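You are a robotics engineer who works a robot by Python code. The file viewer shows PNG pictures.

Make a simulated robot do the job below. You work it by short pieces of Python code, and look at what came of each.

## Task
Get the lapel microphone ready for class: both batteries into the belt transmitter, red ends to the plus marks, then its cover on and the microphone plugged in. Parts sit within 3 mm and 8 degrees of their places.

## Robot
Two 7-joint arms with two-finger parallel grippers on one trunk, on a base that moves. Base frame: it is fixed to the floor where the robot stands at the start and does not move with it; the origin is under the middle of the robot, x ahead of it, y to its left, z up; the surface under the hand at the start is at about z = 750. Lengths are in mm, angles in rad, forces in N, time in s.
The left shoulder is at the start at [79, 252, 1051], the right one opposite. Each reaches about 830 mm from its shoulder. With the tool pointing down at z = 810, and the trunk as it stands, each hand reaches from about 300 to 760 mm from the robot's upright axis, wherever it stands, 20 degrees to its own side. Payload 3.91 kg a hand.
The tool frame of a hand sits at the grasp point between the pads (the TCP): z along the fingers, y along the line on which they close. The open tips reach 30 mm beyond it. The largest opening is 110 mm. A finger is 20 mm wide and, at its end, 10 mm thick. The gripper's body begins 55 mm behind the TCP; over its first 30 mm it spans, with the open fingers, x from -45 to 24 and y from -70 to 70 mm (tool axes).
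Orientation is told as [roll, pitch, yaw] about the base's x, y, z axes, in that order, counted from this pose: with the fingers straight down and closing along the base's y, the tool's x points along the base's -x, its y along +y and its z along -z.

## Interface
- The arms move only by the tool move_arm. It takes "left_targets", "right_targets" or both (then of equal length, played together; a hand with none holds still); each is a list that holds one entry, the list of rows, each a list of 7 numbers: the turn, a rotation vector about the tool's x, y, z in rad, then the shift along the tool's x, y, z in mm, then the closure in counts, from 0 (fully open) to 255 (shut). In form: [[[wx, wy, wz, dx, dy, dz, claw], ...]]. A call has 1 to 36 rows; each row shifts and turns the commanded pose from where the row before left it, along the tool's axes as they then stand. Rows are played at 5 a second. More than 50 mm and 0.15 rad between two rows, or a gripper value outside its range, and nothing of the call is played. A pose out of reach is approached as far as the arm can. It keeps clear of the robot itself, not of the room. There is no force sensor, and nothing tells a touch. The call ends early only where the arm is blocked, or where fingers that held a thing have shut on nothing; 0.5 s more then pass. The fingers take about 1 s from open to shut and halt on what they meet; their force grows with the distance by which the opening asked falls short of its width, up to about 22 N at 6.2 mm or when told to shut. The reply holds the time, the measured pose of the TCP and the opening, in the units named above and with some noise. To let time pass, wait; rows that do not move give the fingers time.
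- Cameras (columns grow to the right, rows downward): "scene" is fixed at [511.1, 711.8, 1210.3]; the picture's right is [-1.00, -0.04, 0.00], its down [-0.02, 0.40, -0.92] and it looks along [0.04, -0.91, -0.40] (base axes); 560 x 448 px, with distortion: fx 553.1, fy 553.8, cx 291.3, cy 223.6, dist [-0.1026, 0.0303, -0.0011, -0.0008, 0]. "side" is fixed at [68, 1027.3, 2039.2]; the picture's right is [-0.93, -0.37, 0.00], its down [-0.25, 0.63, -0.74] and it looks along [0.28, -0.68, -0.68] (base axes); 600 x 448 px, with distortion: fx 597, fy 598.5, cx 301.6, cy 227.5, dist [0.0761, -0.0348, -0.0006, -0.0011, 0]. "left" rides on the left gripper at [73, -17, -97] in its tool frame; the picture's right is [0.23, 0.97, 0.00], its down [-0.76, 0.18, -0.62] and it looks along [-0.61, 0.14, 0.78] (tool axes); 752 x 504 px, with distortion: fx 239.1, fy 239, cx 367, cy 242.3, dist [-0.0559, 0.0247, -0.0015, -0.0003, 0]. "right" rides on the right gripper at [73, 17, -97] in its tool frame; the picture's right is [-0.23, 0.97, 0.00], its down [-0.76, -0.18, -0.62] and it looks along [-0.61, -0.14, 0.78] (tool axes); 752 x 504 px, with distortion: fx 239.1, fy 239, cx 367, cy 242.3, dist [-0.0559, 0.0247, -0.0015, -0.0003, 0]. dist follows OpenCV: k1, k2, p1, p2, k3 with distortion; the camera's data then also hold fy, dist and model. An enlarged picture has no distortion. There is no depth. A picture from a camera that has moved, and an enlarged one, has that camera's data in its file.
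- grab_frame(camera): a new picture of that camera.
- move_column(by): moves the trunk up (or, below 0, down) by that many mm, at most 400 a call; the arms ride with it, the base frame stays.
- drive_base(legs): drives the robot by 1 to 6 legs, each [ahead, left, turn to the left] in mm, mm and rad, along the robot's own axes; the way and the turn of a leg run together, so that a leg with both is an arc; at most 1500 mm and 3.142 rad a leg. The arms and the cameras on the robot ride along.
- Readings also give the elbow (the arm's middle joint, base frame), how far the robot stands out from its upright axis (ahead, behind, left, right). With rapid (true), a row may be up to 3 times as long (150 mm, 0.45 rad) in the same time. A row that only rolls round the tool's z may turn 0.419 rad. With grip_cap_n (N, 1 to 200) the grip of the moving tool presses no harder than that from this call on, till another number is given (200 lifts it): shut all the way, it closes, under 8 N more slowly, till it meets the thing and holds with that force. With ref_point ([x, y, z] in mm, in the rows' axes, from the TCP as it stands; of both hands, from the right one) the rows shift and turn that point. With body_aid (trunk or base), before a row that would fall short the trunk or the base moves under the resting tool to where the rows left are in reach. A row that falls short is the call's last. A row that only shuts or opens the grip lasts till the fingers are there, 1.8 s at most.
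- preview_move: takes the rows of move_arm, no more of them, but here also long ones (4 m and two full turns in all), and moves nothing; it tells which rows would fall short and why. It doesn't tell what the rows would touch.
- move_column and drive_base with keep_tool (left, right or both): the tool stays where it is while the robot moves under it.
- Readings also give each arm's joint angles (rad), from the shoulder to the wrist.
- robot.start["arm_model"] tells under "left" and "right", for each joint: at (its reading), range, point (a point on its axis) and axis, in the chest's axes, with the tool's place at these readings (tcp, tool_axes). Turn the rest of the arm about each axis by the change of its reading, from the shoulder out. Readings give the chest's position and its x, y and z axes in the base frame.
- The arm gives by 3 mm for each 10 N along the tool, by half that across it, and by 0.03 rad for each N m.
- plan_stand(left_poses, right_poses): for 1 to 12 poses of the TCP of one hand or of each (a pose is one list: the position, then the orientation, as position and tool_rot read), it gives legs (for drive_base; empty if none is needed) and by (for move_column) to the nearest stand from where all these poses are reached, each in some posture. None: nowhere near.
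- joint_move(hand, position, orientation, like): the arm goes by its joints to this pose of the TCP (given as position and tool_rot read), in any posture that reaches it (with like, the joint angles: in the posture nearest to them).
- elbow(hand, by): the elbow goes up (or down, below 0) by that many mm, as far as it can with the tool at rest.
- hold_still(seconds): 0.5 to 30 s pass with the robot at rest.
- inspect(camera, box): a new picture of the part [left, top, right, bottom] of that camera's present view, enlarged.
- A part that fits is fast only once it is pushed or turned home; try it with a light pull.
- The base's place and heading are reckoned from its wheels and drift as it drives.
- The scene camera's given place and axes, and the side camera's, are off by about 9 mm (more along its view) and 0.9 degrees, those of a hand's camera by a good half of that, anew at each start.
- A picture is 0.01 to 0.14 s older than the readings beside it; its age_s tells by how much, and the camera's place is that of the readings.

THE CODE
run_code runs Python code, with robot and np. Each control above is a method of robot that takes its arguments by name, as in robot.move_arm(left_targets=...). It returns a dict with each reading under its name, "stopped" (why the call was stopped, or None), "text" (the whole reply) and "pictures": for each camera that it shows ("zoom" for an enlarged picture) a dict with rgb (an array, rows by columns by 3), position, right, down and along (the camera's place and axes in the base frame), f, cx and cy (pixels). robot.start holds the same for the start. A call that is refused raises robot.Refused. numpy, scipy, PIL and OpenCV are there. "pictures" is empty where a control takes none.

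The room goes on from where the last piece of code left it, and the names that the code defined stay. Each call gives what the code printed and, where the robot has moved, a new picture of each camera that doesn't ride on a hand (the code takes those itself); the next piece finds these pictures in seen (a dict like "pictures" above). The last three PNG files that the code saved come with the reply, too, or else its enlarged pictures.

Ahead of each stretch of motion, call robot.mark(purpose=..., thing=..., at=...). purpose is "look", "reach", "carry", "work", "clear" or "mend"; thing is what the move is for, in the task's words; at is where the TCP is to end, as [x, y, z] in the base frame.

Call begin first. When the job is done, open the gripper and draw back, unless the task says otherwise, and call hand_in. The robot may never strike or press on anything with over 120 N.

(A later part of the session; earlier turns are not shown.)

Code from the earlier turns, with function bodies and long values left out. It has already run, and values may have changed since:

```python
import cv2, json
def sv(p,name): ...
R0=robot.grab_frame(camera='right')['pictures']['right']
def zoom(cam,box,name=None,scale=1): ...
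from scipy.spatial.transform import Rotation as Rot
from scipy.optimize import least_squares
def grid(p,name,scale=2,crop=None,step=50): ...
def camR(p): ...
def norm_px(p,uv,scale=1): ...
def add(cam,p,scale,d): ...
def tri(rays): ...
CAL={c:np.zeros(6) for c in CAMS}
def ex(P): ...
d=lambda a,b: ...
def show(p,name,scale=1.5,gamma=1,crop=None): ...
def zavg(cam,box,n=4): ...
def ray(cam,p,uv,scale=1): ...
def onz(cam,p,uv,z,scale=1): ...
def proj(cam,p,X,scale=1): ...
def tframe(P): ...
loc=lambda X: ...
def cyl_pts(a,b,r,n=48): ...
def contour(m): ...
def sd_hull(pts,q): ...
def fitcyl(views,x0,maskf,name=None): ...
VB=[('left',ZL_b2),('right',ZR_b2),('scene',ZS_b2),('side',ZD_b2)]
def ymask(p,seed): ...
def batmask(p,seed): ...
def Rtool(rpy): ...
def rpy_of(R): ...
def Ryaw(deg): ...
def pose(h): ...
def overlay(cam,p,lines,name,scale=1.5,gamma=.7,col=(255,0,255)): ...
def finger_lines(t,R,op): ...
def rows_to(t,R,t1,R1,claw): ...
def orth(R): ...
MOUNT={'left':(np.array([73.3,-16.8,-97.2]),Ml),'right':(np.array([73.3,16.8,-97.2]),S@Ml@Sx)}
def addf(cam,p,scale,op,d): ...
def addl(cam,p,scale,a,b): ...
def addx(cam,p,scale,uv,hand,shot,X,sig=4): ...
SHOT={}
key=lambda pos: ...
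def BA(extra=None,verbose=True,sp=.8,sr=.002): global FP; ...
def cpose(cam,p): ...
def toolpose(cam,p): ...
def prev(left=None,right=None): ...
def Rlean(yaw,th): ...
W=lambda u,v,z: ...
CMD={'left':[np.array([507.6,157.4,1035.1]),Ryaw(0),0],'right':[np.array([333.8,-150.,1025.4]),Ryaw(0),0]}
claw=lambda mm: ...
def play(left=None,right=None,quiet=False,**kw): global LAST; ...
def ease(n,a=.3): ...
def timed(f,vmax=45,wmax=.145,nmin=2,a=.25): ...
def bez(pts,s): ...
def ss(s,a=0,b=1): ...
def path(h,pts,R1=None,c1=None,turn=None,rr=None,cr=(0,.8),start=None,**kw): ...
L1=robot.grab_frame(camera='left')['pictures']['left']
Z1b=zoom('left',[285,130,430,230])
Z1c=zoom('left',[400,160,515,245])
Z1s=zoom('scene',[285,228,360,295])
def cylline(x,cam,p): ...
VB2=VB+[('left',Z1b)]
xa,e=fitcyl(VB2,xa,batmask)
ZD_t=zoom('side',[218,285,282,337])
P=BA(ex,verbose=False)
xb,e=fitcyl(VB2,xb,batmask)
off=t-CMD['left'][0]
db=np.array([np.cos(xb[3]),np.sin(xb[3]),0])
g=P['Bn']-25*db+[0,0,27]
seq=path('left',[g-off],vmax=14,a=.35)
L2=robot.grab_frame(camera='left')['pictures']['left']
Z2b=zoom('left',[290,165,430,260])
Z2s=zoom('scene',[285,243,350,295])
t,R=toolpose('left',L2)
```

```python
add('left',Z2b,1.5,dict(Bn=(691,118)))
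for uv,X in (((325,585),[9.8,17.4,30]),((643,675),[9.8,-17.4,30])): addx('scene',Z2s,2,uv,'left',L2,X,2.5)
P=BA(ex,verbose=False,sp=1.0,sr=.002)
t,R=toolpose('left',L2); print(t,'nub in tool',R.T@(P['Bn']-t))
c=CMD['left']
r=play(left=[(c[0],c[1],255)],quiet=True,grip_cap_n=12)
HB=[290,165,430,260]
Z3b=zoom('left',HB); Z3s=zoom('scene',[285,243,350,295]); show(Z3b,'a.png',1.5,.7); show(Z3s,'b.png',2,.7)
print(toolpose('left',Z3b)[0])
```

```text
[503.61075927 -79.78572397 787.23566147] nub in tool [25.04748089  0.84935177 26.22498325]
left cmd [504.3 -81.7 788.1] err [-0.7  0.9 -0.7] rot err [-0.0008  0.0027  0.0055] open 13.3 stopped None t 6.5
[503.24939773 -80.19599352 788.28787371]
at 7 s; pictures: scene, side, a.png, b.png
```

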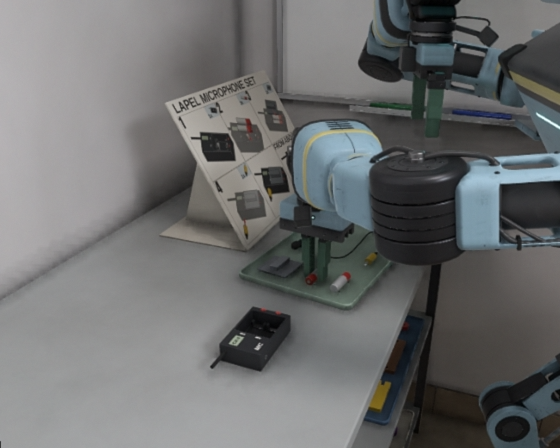

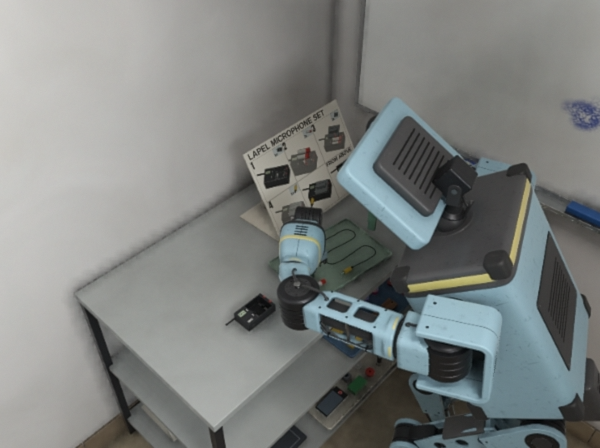

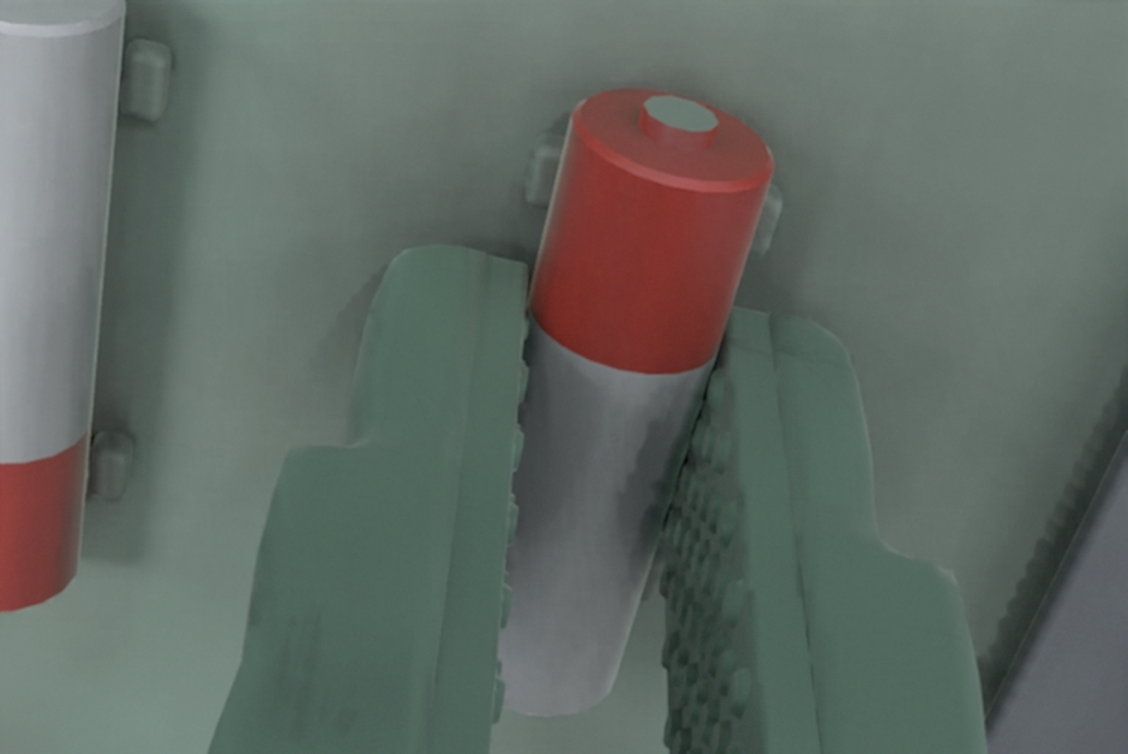

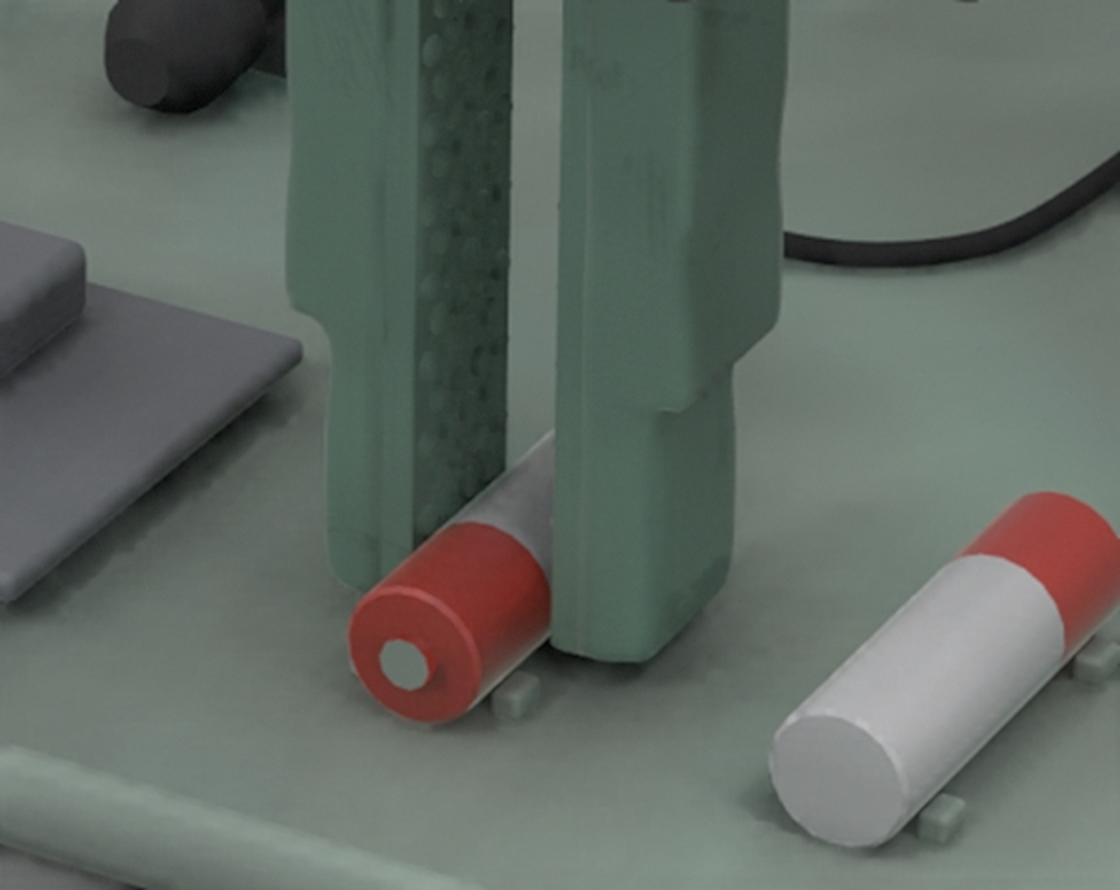

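```python
To,TR=tframe(P); yawT=np.degrees(np.arctan2(-TR[1,0],-TR[0,0])); print(To,yawT)
for k in ('Y1','Y2','Y3','Y4','P1','P2','M1','M2','J','T1','T3'): print(k,loc(P[k]))
h1=W(13.8,11.4,41.5); c0=CMD['left'][0]
def lin(s,a,b): return np.clip((s-a)/(b-a),0,1)
def trap(s,a,b,e=.15):
    x=lin(s,a,b)
    return (x*x/(2*e) if x<e else (1-e-(1-x)**2/(2*e) if x>1-e else x-e/2))/(1-e)
ss=trap
seq=path('left',[c0+[0,0,75],h1+[0,0,45],h1],Ryaw(yawT),turn=yawT+118.4,rr=(.07,.95),vmax=30,a=.1); print(len(seq))
print([ (np.round(q[0]).tolist(),round(np.degrees(rpy_of(q[1])[2]))) for q in seq[:6]])
robot.mark(purpose='carry',thing='first battery',at=[float(v) for v in W(13.8,11.4,30.5)])
r=play(left=seq)
L4=robot.grab_frame(camera='left')['pictures']['left']; print(toolpose('left',L4)[0],rpy_of(toolpose('left',L4)[1]))
Z4b=zoom('left',HB); Z4t=zoom('left',[270,140,490,295]); SB=[212,285,302,362]; Z4s=zoom('scene',SB)
TP=('T1','T2','T3','T4','P1','P2','M1','M2','La','Lb','Lc','Ld','Y1','Y2','Y3','Y4')
show(Z4b,'a.png',1.5,.7); overlay('left',Z4t,[[P[k]] for k in TP],'b.png',1.5,.6); show(Z4s,'c.png',2,.6)
```

```text
[585.9365643  101.08296845 777.34637778] 69.22966642513603
Y1 [ 39.4 -27.    0.6]
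Y2 [40.6 26.4 -0.2]
Y3 [-13.1  26.6  -0. ]
Y4 [-12.7 -26.4   0.3]
P1 [ 47.  -11.5   0.8]
P2 [46.9 11.5  0.8]
M1 [-18.  -11.3   0.8]
M2 [-18.   11.6   0.8]
J [-35.  -30.4 -13.2]
T1 [ 49.3 -29.5   0.1]
T3 [-49.5  29.5  -0.1]
27
[([504.0, -81.0, 794.0], -118), ([507.0, -77.0, 809.0], -117), ([511.0, -70.0, 819.0], -110), ([513.0, -64.0, 825.0], -102), ([516.0, -59.0, 829.0], -94), ([519.0, -53.0, 833.0], -86)]
left cmd [591.7  84.1 818.8] err [ -75.4 -143.3    8.2] rot err [-0.0021 -0.0025 -2.8643] open 1.2 stopped stopped in row 5 (left hand): the held thing left the tool; the commanded pose is now the measured one t 7.9
time_s: 7.9
left_position: [516.3, -59.2, 827.0]
left_tool_rot: [-0.001, -0.002, -1.656]
left_opening: 1.2
left_joint angles: [2.066, 0.03, -1.564, 1.349, 1.492, -1.555, -0.335]
left_elbow: [410.2, 232.4, 1022.6]
right_position: [333.3, -149.1, 1024.5]
right_tool_rot: [-0.001, 0.002, 0.0]
right_opening: 109.7
right_joint angles: [2.196, 0.623, -0.997, 2.288, 2.026, -1.983, 1.773]
right_elbow: [361.6, -429.2, 1078.9]
left joints allow a turn about the tool's z of: [2.618, -3.316]
trunk travel left (down, up): [-312.0, 203.0]
robot x, y, heading: [2.6, -4.3, -0.001]
stands out: [574.0, 314.0, 311.0, 502.0]
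chest position: [61.5, 0.7, 1059.9]
chest axes: [[0.8388, 0.0, -0.5444], [0.0, 1.0, -0.0001], [0.5444, 0.0001, 0.8388]]
stopped in row 5 (left hand): the held thing left the tool; the commanded pose is now the measured one
[517.18518336 -58.77293418 827.92395745] [ 0.00200461 -0.00394718 -1.65703535]
at 8 s; pictures: scene, side, a.png, b.png, c.png
```

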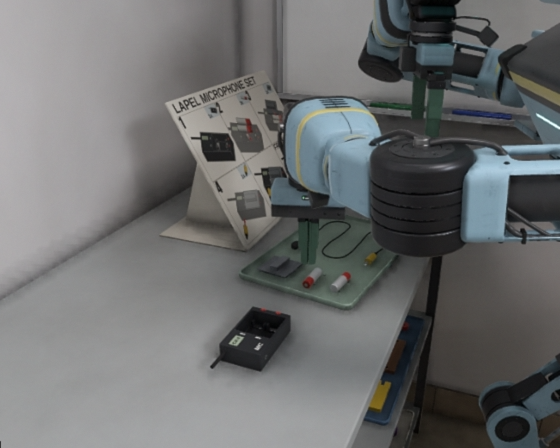

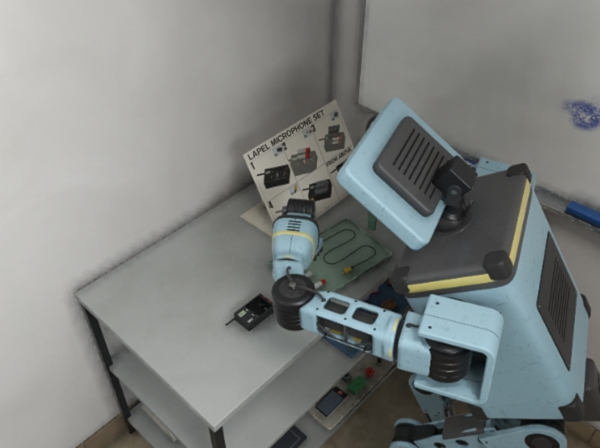

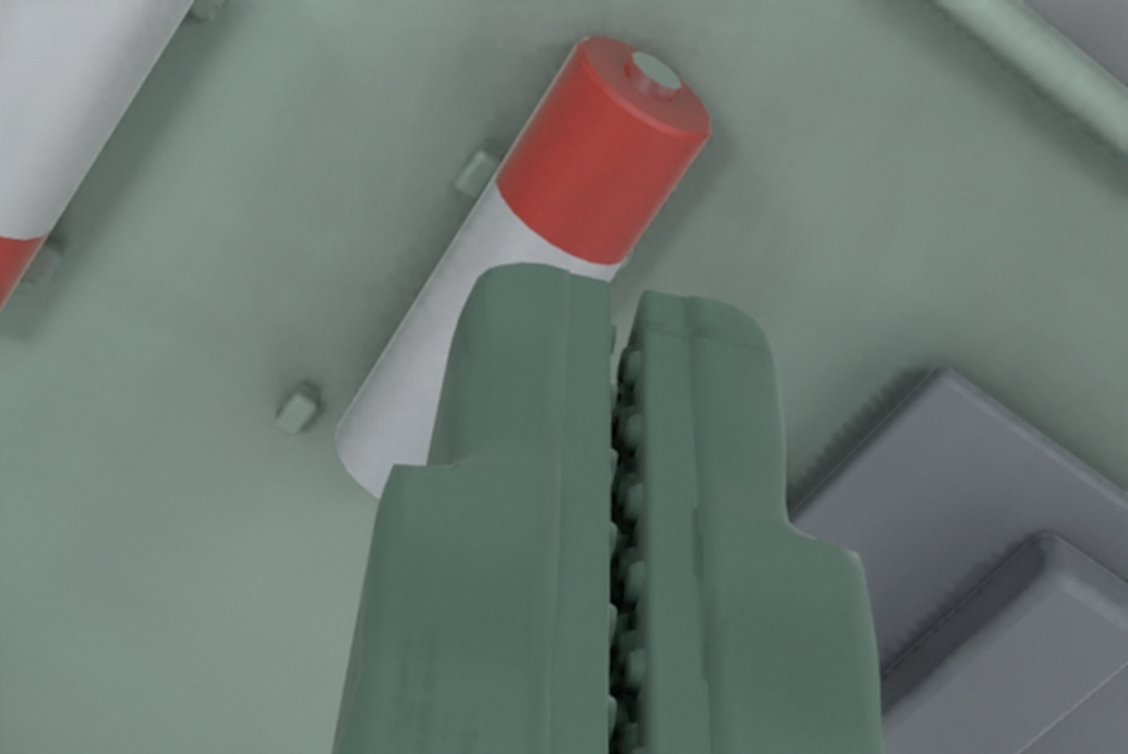

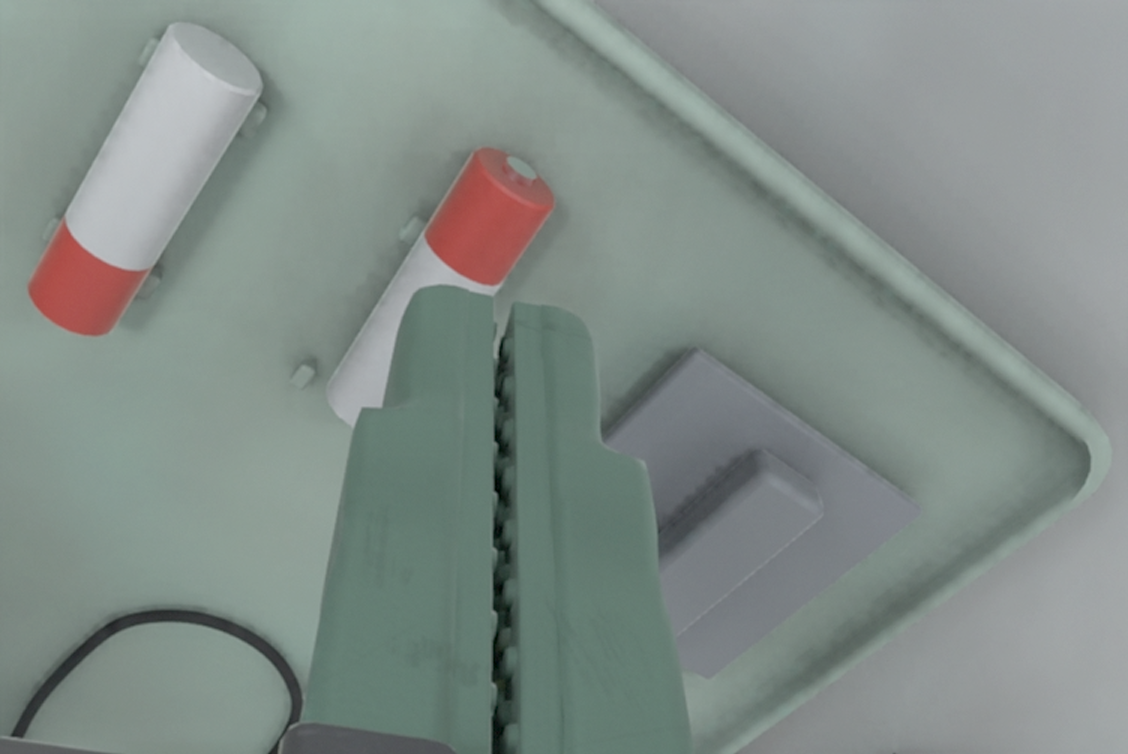

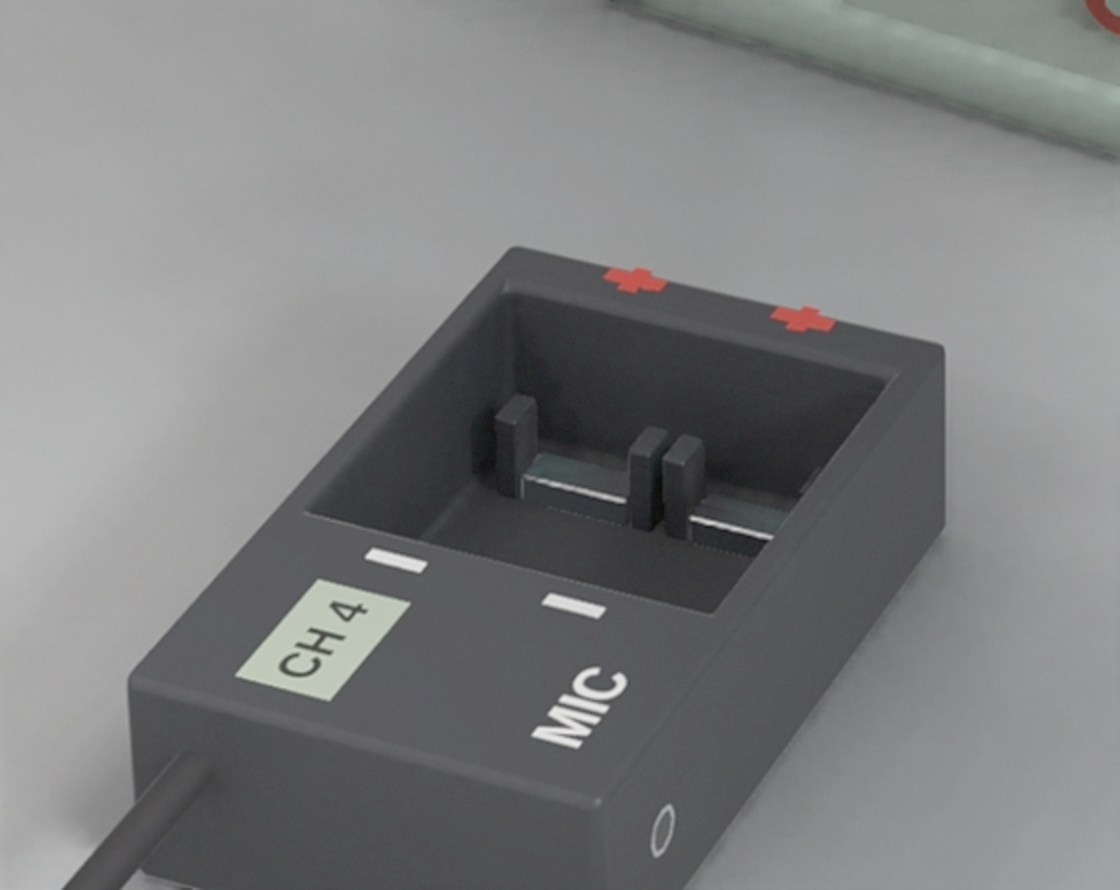

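```python
t,R=pose('left'); CMD['left']=[t+np.array([0.3,-0.6,0.6]),Ryaw(np.degrees(-1.658)),255]
Z5s=zoom('scene',[290,252,358,302]); Z5r=zoom('right',[410,178,470,230]); Z5d=zoom('side',[295,258,335,295])
show(Z5s,'a.png',2,.7); show(Z5r,'b.png',1.5,.7)
Z5f=zoom('scene',[292,235,328,268]); show(Z5f,'c.png',2,.7)
```

```text
at 8 s; pictures: a.png, b.png, c.png
```

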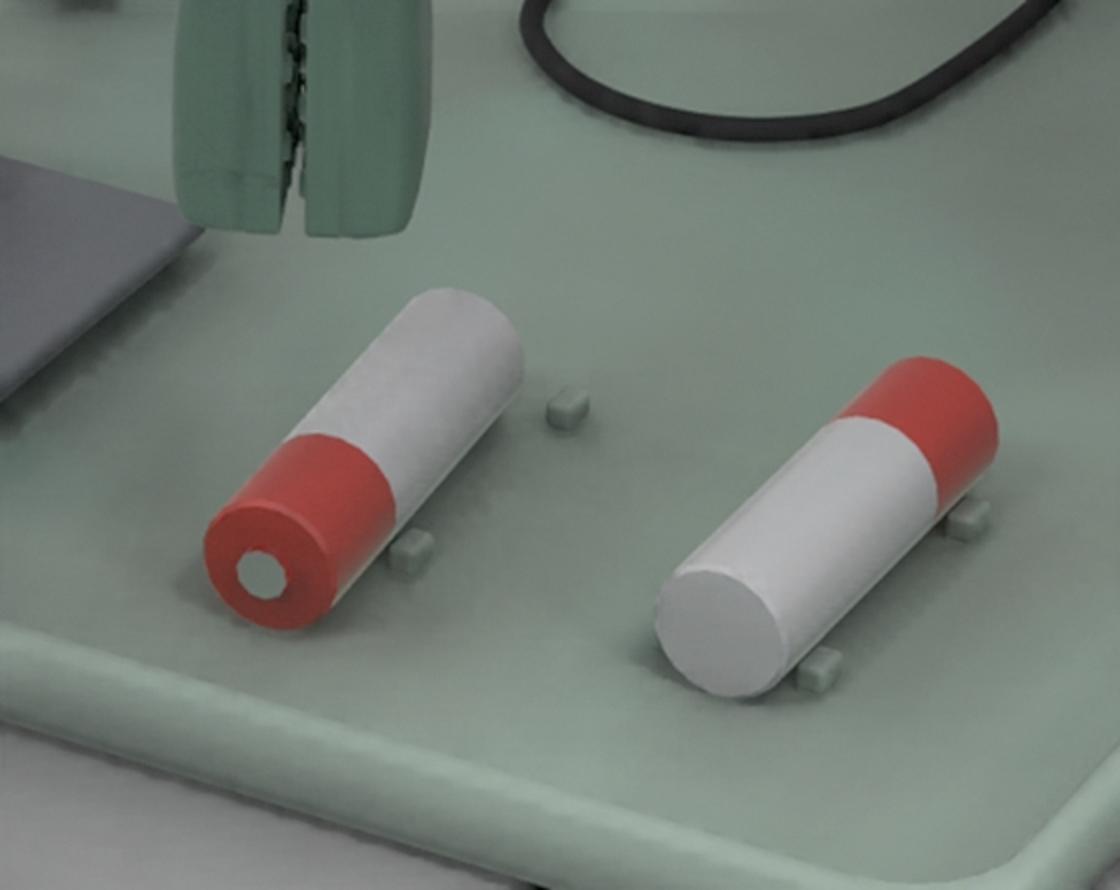

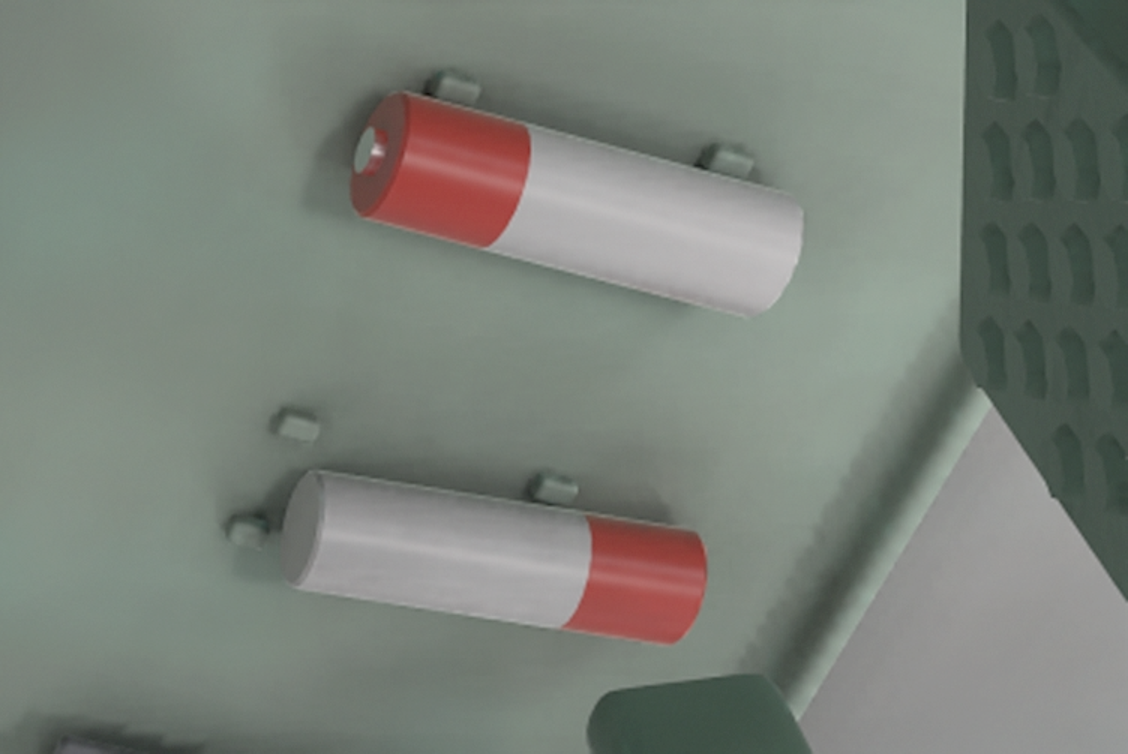

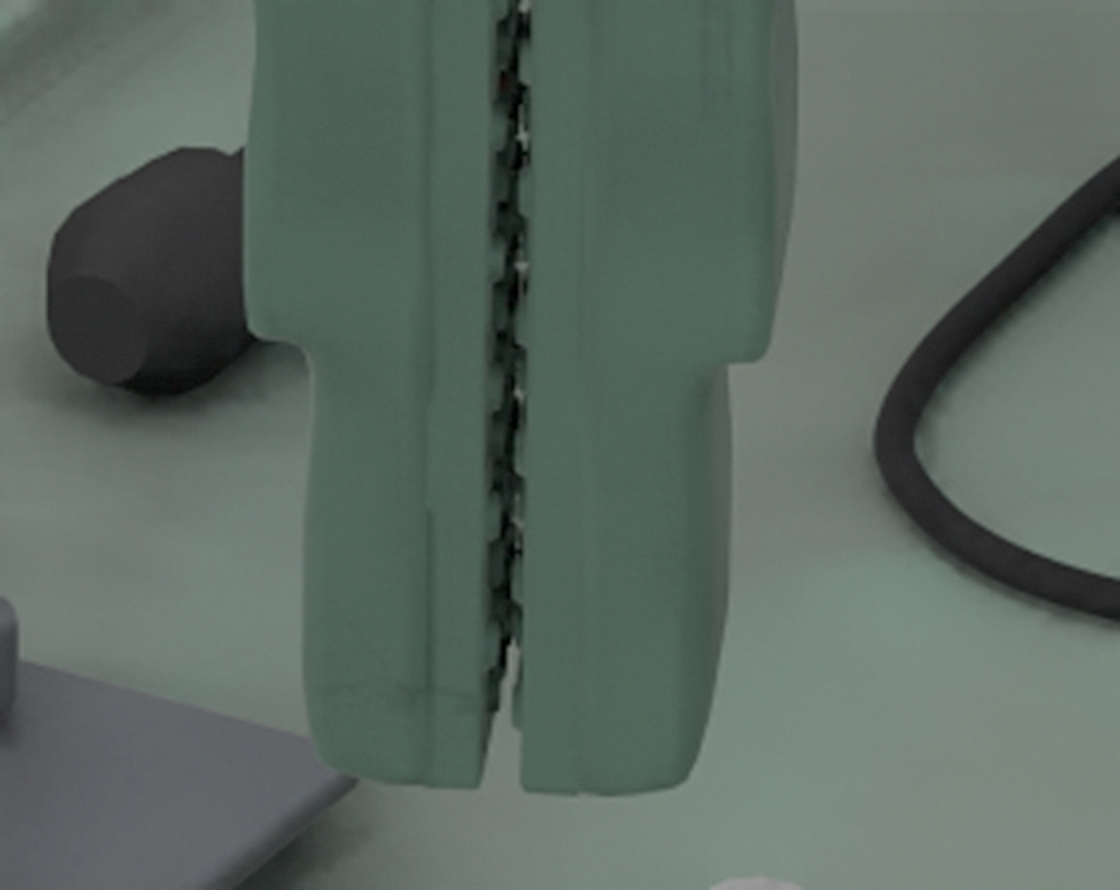

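```python
VB3=[('right',Z5r),('scene',Z5s)]
print(Z5r['position'],R0['position'])
xb2,e=fitcyl(VB3,[509,-72,760.2,1.2,48.3,7.4],batmask,'a.png'); print(xb2,e,np.degrees(xb2[3]))
xa2,e=fitcyl(VB3,xa,batmask); print(xa2,e,np.degrees(xa2[3]),xa)
nb=onz('scene',Z5s,(261,574),760.15,2); print('nub',nb,onz('left',Z4b,(656,71),760.15,1.5))
db=np.array([np.cos(xb2[3]),np.sin(xb2[3]),0]); nrm=np.cross([0,0,1],db)
for cam,p,q,s in (('scene',Z5s,(412,541),2),('scene',Z5s,(568,400),2),('right',Z5r,(553,493),1.5),('right',Z5r,(245,535),1.5)):
    X=onz(cam,p,q,755.6,s); print('chock',np.round([(X-nb)@db,(X-nb)@nrm],1))
show(Z5d,'b.png',2,.7)
```

```text
[ 259.8 -132.6 1121.6] [ 259.9 -132.7 1121.5]
[509.72935788 -70.43620451 760.97745168   1.16280987  46.43099919   7.29808543] 5.697821172223677 66.62409805337019
[463.38975982 -59.63412399 760.98957923   1.06737973  48.35131081   7.41616817] 1.1604849359330838 61.15635387565596 [464.64674464 -59.63379178 760.18467333   1.06999067  48.61322936   7.44083813]
nub [519.79553288 -48.9915348  760.15      ] [520.56479643 -48.07504803 760.15      ]
chock [-19.5   7.9]
chock [-52.8  11.1]
chock [-18.5   8.2]
chock [-53.8  -4.1]
at 8 s; pictures: a.png, b.png
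```

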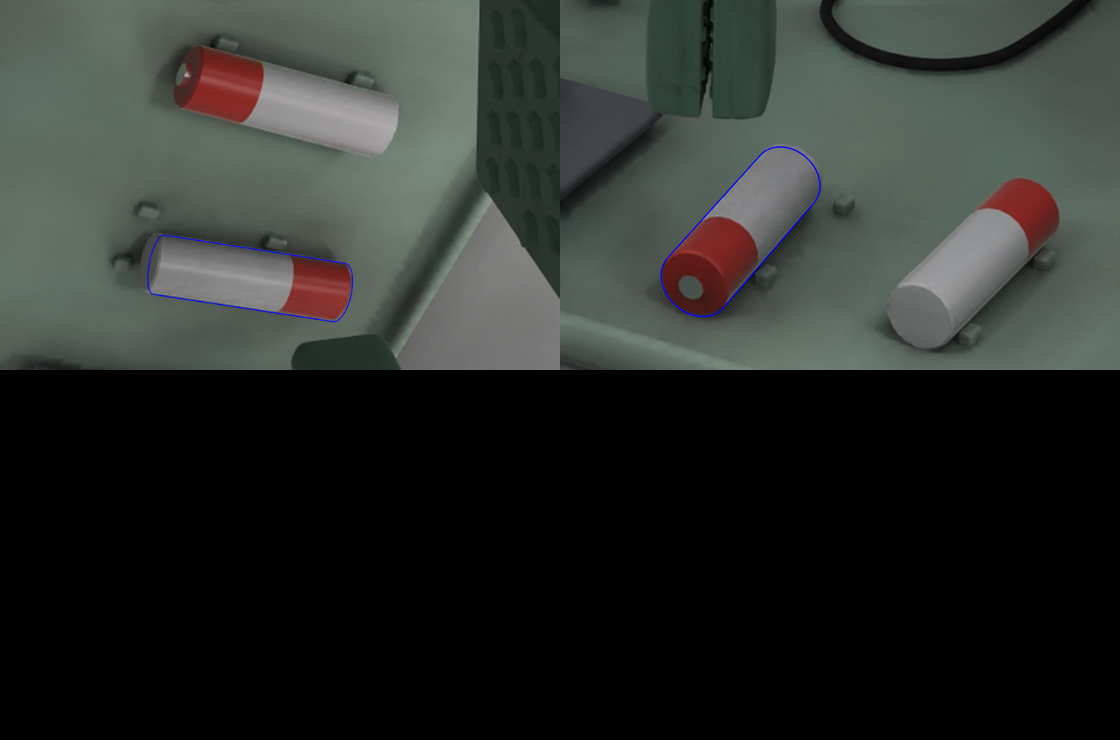

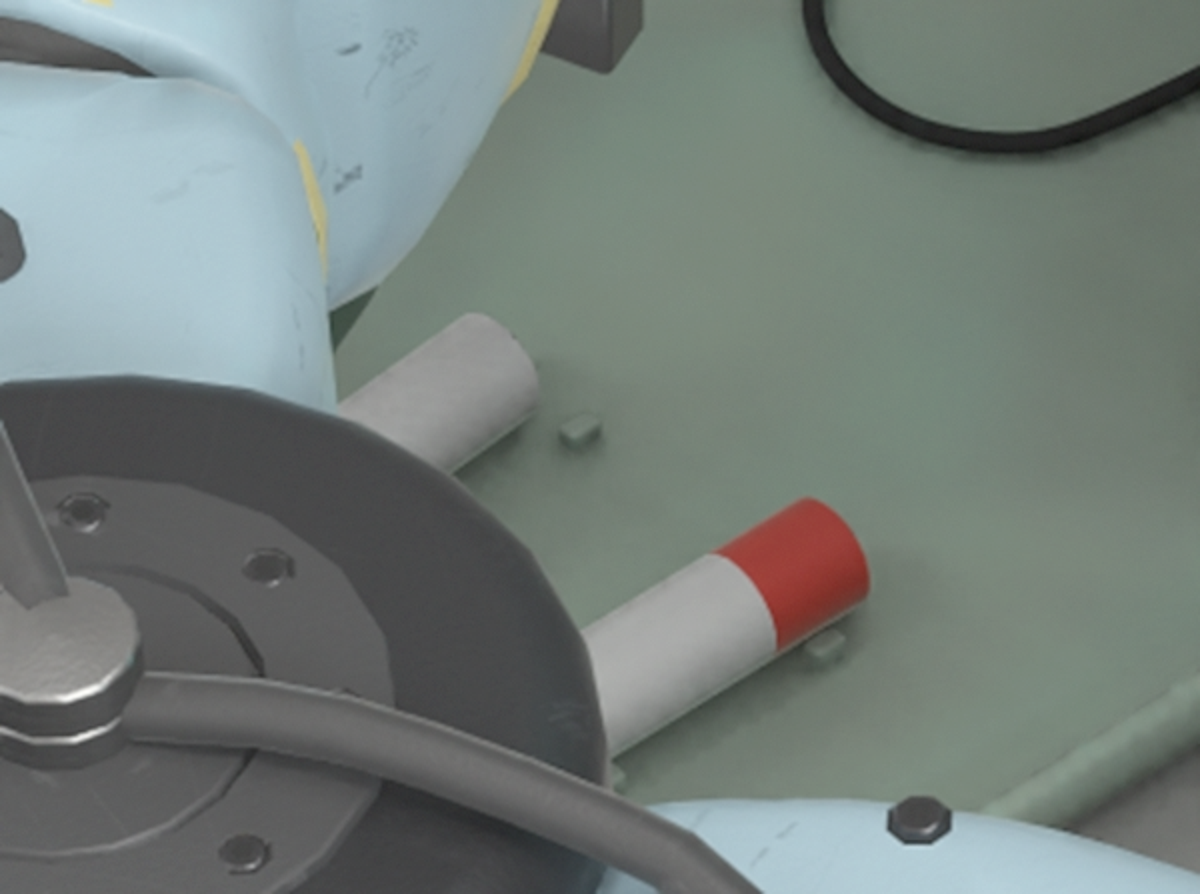

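```python
def shot_of(p):
    best=None
    for k,v in SHOT.items():
        dd=np.linalg.norm(np.array(k)-p['position'])
        if dd<.45 and (best is None or dd<best[0]): best=(dd,v)
    return best[1] if best else np.zeros(6)
def cpose(cam,p):
    R=camR(p); c=CAL[cam]; sh=shot_of(p) if cam in MOUNT else np.zeros(6)
    return np.array(p['position'])+sh[:3]+R@c[:3], Rot.from_rotvec(sh[3:]).as_matrix()@R@Rot.from_rotvec(c[3:]).as_matrix()
def toolpose(cam,p):
    sh=shot_of(p); mo,M=MOUNT[cam]
    R=Rot.from_rotvec(sh[3:]).as_matrix()@camR(p)@M.T
    return np.array(p['position'])+sh[:3]-R@mo,R
def heading(cam,p,a,b,s):
    d=onz(cam,p,a,760,s)-onz(cam,p,b,760,s); return np.degrees(np.arctan2(d[1],d[0]))
hs=[heading('left',Z4b,(575,47),(340,422),1.5),heading('right',Z5r,(690,530),(320,470),1.5),heading('right',Z5r,(668,643),(298,590),1.5)]; print(hs)
hb=np.mean(hs+[66.6]); db=np.array([np.cos(np.radians(hb)),np.sin(np.radians(hb)),0])
nb=np.array([520.,-48.7,760.15]); g=nb-33.7*db+[0,0,28]
c0=CMD['left'][0]
seq=path('left',[g+[0,0,36],g+[0,0,25],g+[.3,-1,.5]],Ryaw(hb-180),claw(32),rr=(0,.6),cr=(0,.15),vmax=12,a=.25); print(len(seq))
robot.mark(purpose='mend',thing='first battery',at=[float(v) for v in g-[0,0,4]])
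r=play(left=seq,quiet=True,grip_cap_n=200)
Z6b=zoom('left',[290,150,430,260]); Z6s=zoom('scene',[285,248,350,300]); t,R=toolpose('left',Z6b); print(t)
overlay('left',Z6b,finger_lines(t,R,r['left_opening']+1.4)+[[nb]],'a.png'); overlay('scene',Z6s,finger_lines(t,R,r['left_opening']+1.4),'b.png',2);
```

```text
[np.float64(66.34982860734047), np.float64(66.20560318397628), np.float64(67.13854745160214)]
7
left cmd [506.9 -80.6 788.6] err [-1.4  0.2 -0.8] rot err [-0.0037  0.0016  0.0017] open 32.1 stopped None t 9.7
[506.38955762 -80.03021982 787.8213001 ]
at 10 s; pictures: scene, side, a.png, b.png
```

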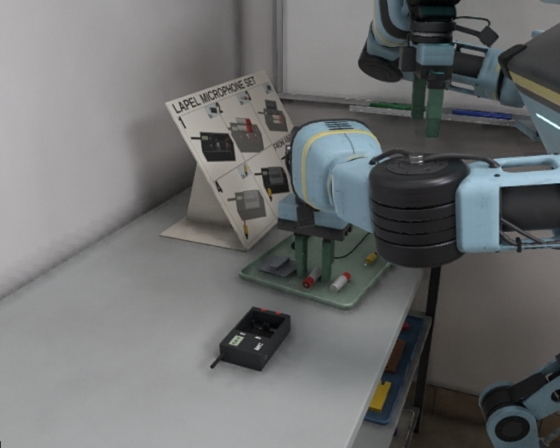

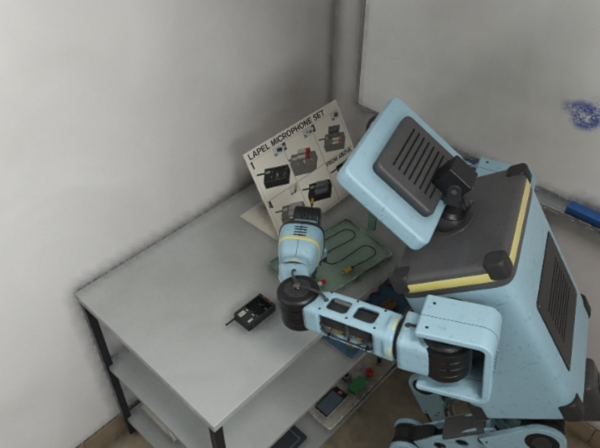

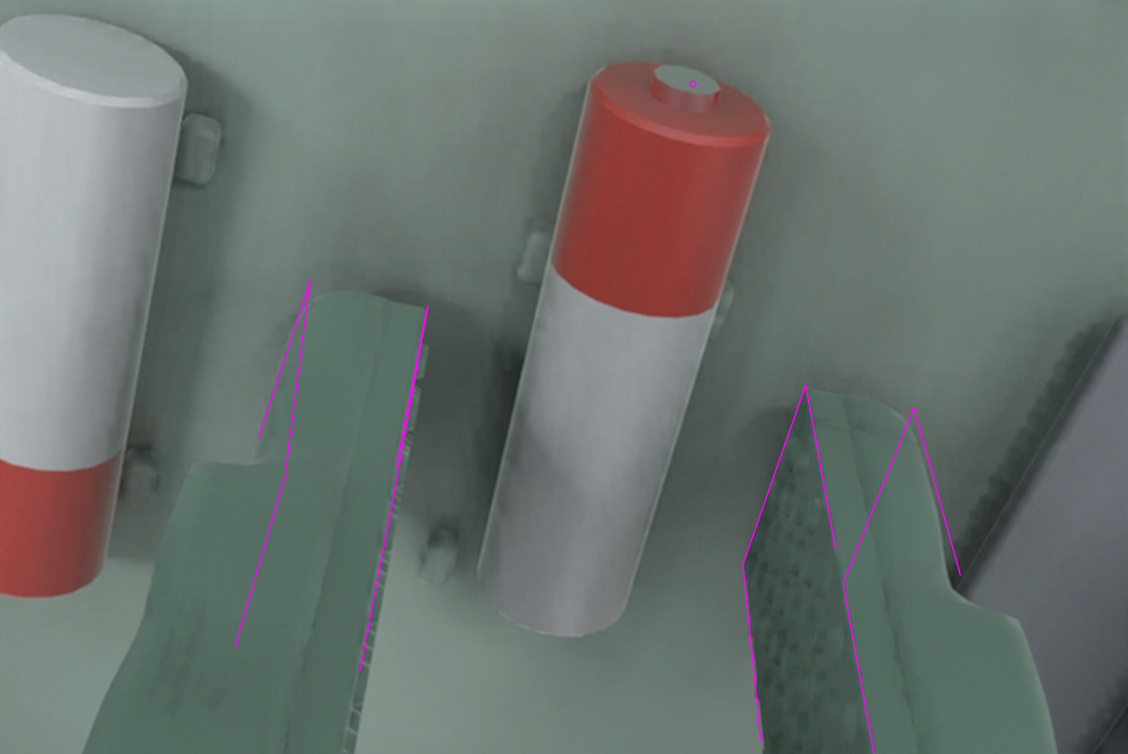

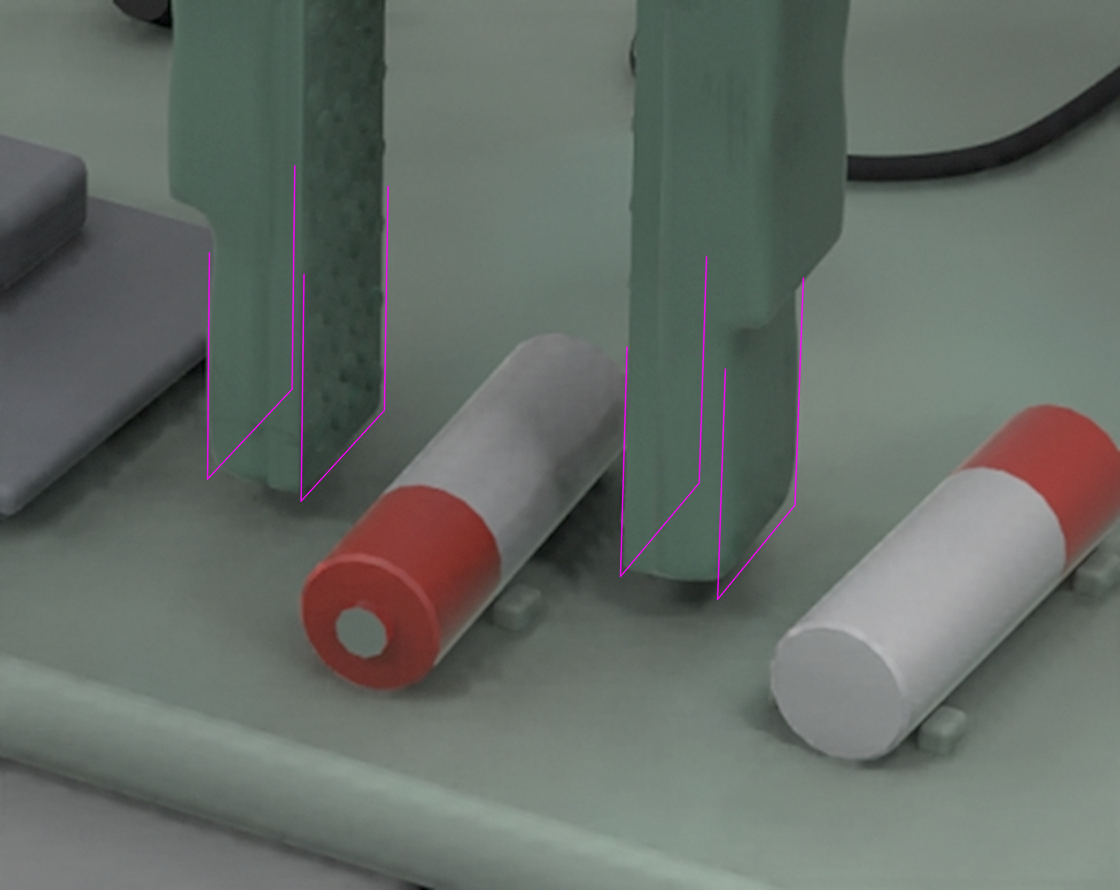

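```python
def campose_tool(h='left'):
    mo,M=MOUNT[h]; c=CAL[h]; return mo+M@c[:3],M@Rot.from_rotvec(c[3:]).as_matrix()
def hproj(p,Xt,scale,h='left'):
    o,R=campose_tool(h); q=(np.atleast_2d(Xt)-o)@R
    return (np.c_[q[:,0]/q[:,2]*p['f']+p['cx'],q[:,1]/q[:,2]*p['f']+p['cy']]+.5)*scale-.5
def hray(p,uv,scale,h='left'):
    o,R=campose_tool(h); n=R@norm_px(p,uv,scale); return o,n/np.linalg.norm(n)
def rel(ph,sh,ps,sc,fing,pts,h='left'):
    t0,R=toolpose(h,ph)
    def res(x):
        t=t0+x[:3]; r=list(x[:3]/1.)
        for uv,X in fing: r+=list((proj('scene',ps,t+R@np.array(X),sc)[0]-uv)/2)
        for i,(uh,us) in enumerate(pts):
            X=x[3+3*i:6+3*i]; r+=list((hproj(ph,X,sh,h)[0]-uh)/1.5)+list((proj('scene',ps,t+R@X,sc)[0]-us)/1.5)
        return r
    s=least_squares(res,np.r_[0,0,0,np.tile([0,0,30.],len(pts))]); return t0+s.x[:3],R,s.x[3:].reshape(-1,3),s.cost
t,R,X,c=rel(Z6b,1.5,Z6s,2,[((299,492),[9.8,16.7,30]),((623,570),[9.8,-16.7,30])],[((687,81),(361,632))]); print(t,X,c)
dz=X[0,2]-23.5
g=CMD['left'][0]+R@np.array([0,X[0,1]*.7,dz]); Rc=CMD['left'][1]
seq=path('left',[g],vmax=3,nmin=2)+[(g,Rc,255)]
r=play(left=seq,quiet=True)
HB=[290,150,430,260]
Z7b=zoom('left',HB); Z7s=zoom('scene',[285,240,350,300]); show(Z7b,'a.png',1.5,.7); show(Z7s,'b.png',2,.7)
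```

```text
[506.43705763 -80.08215509 788.48807476] [[34.14017214 -0.40827931 28.2142927 ]] 2.7599410123865074
left cmd [506.6 -80.5 783.9] err [0.2 0.5 0.1] rot err [-0.0037  0.0016  0.0017] open 13.6 stopped None t 11.0
at 11 s; pictures: scene, side, a.png, b.png
```

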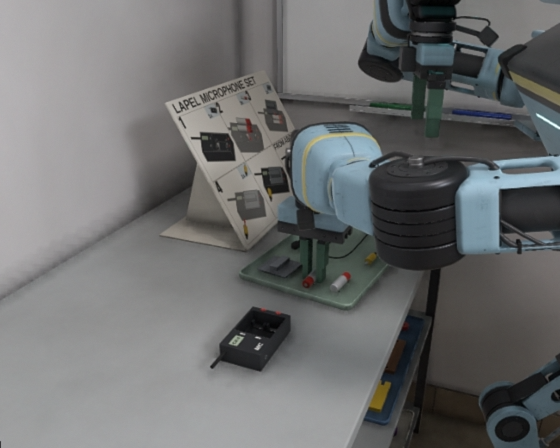

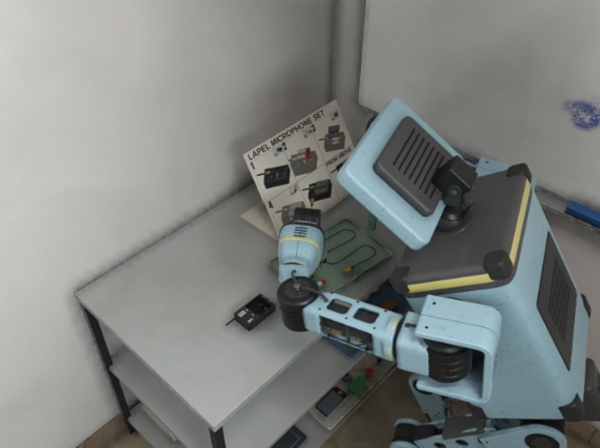

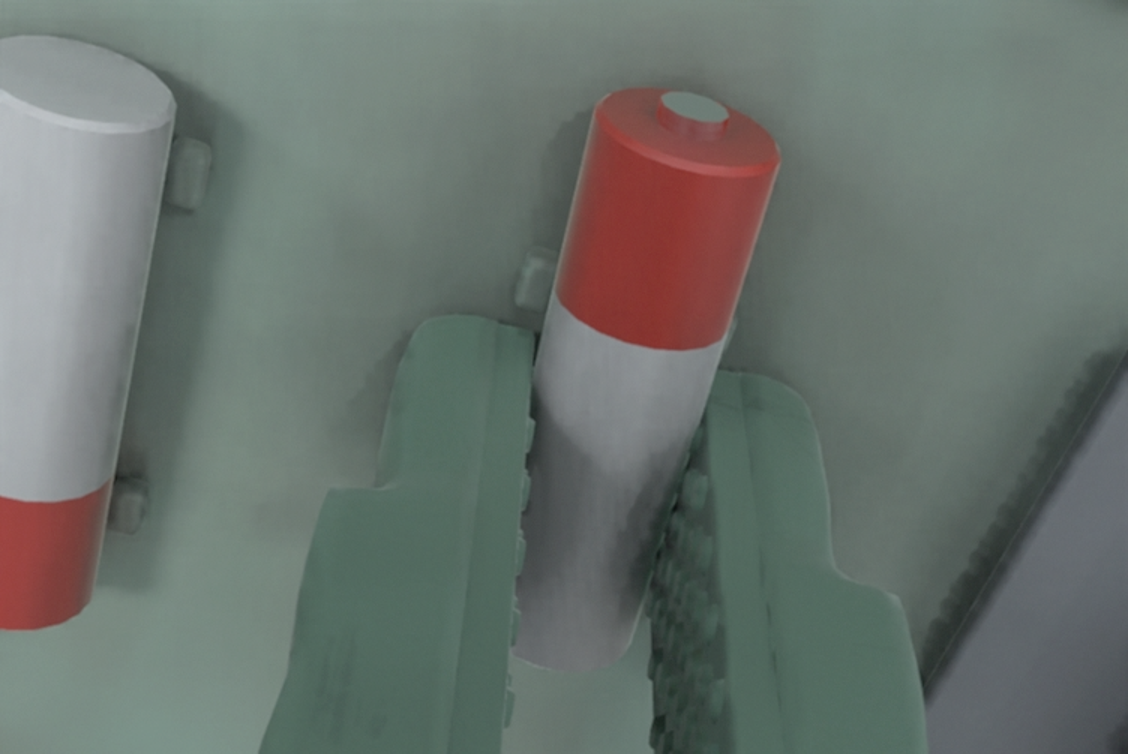

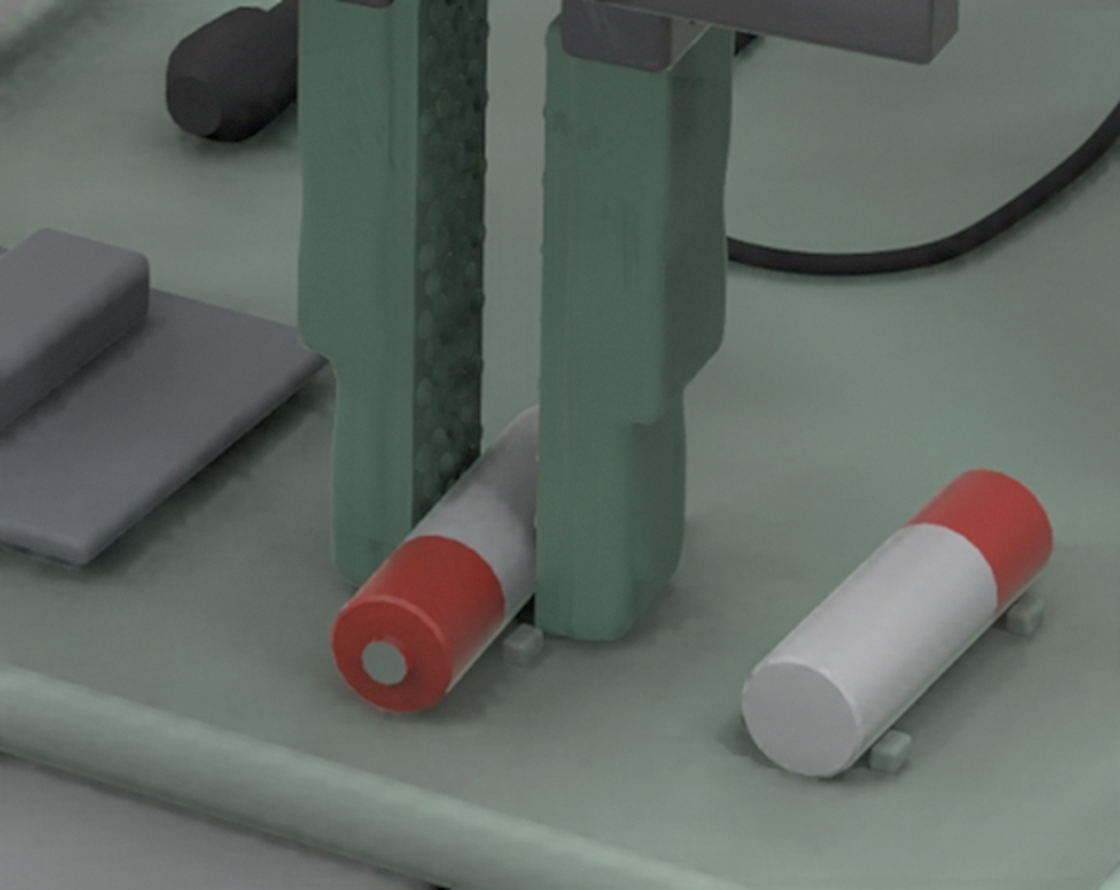

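```python
robot.mark(purpose='carry',thing='first battery',at=[float(v) for v in W(5,11.4,30.5)])
seq=path('left',[CMD['left'][0]+[0,0,10]],vmax=5,nmin=3)
r=play(left=seq,quiet=True)
Z8b=zoom('left',HB); Z8s=zoom('scene',[285,240,350,300]); show(Z8b,'a.png',1.5,.7); show(Z8s,'b.png',2,.7)
```

```text
left cmd [506.6 -80.5 793.9] err [-0.1  0.8 -1.1] rot err [-0.0037  0.0016  0.0017] open 13.5 stopped None t 12.0
at 12 s; pictures: scene, side, a.png, b.png
```

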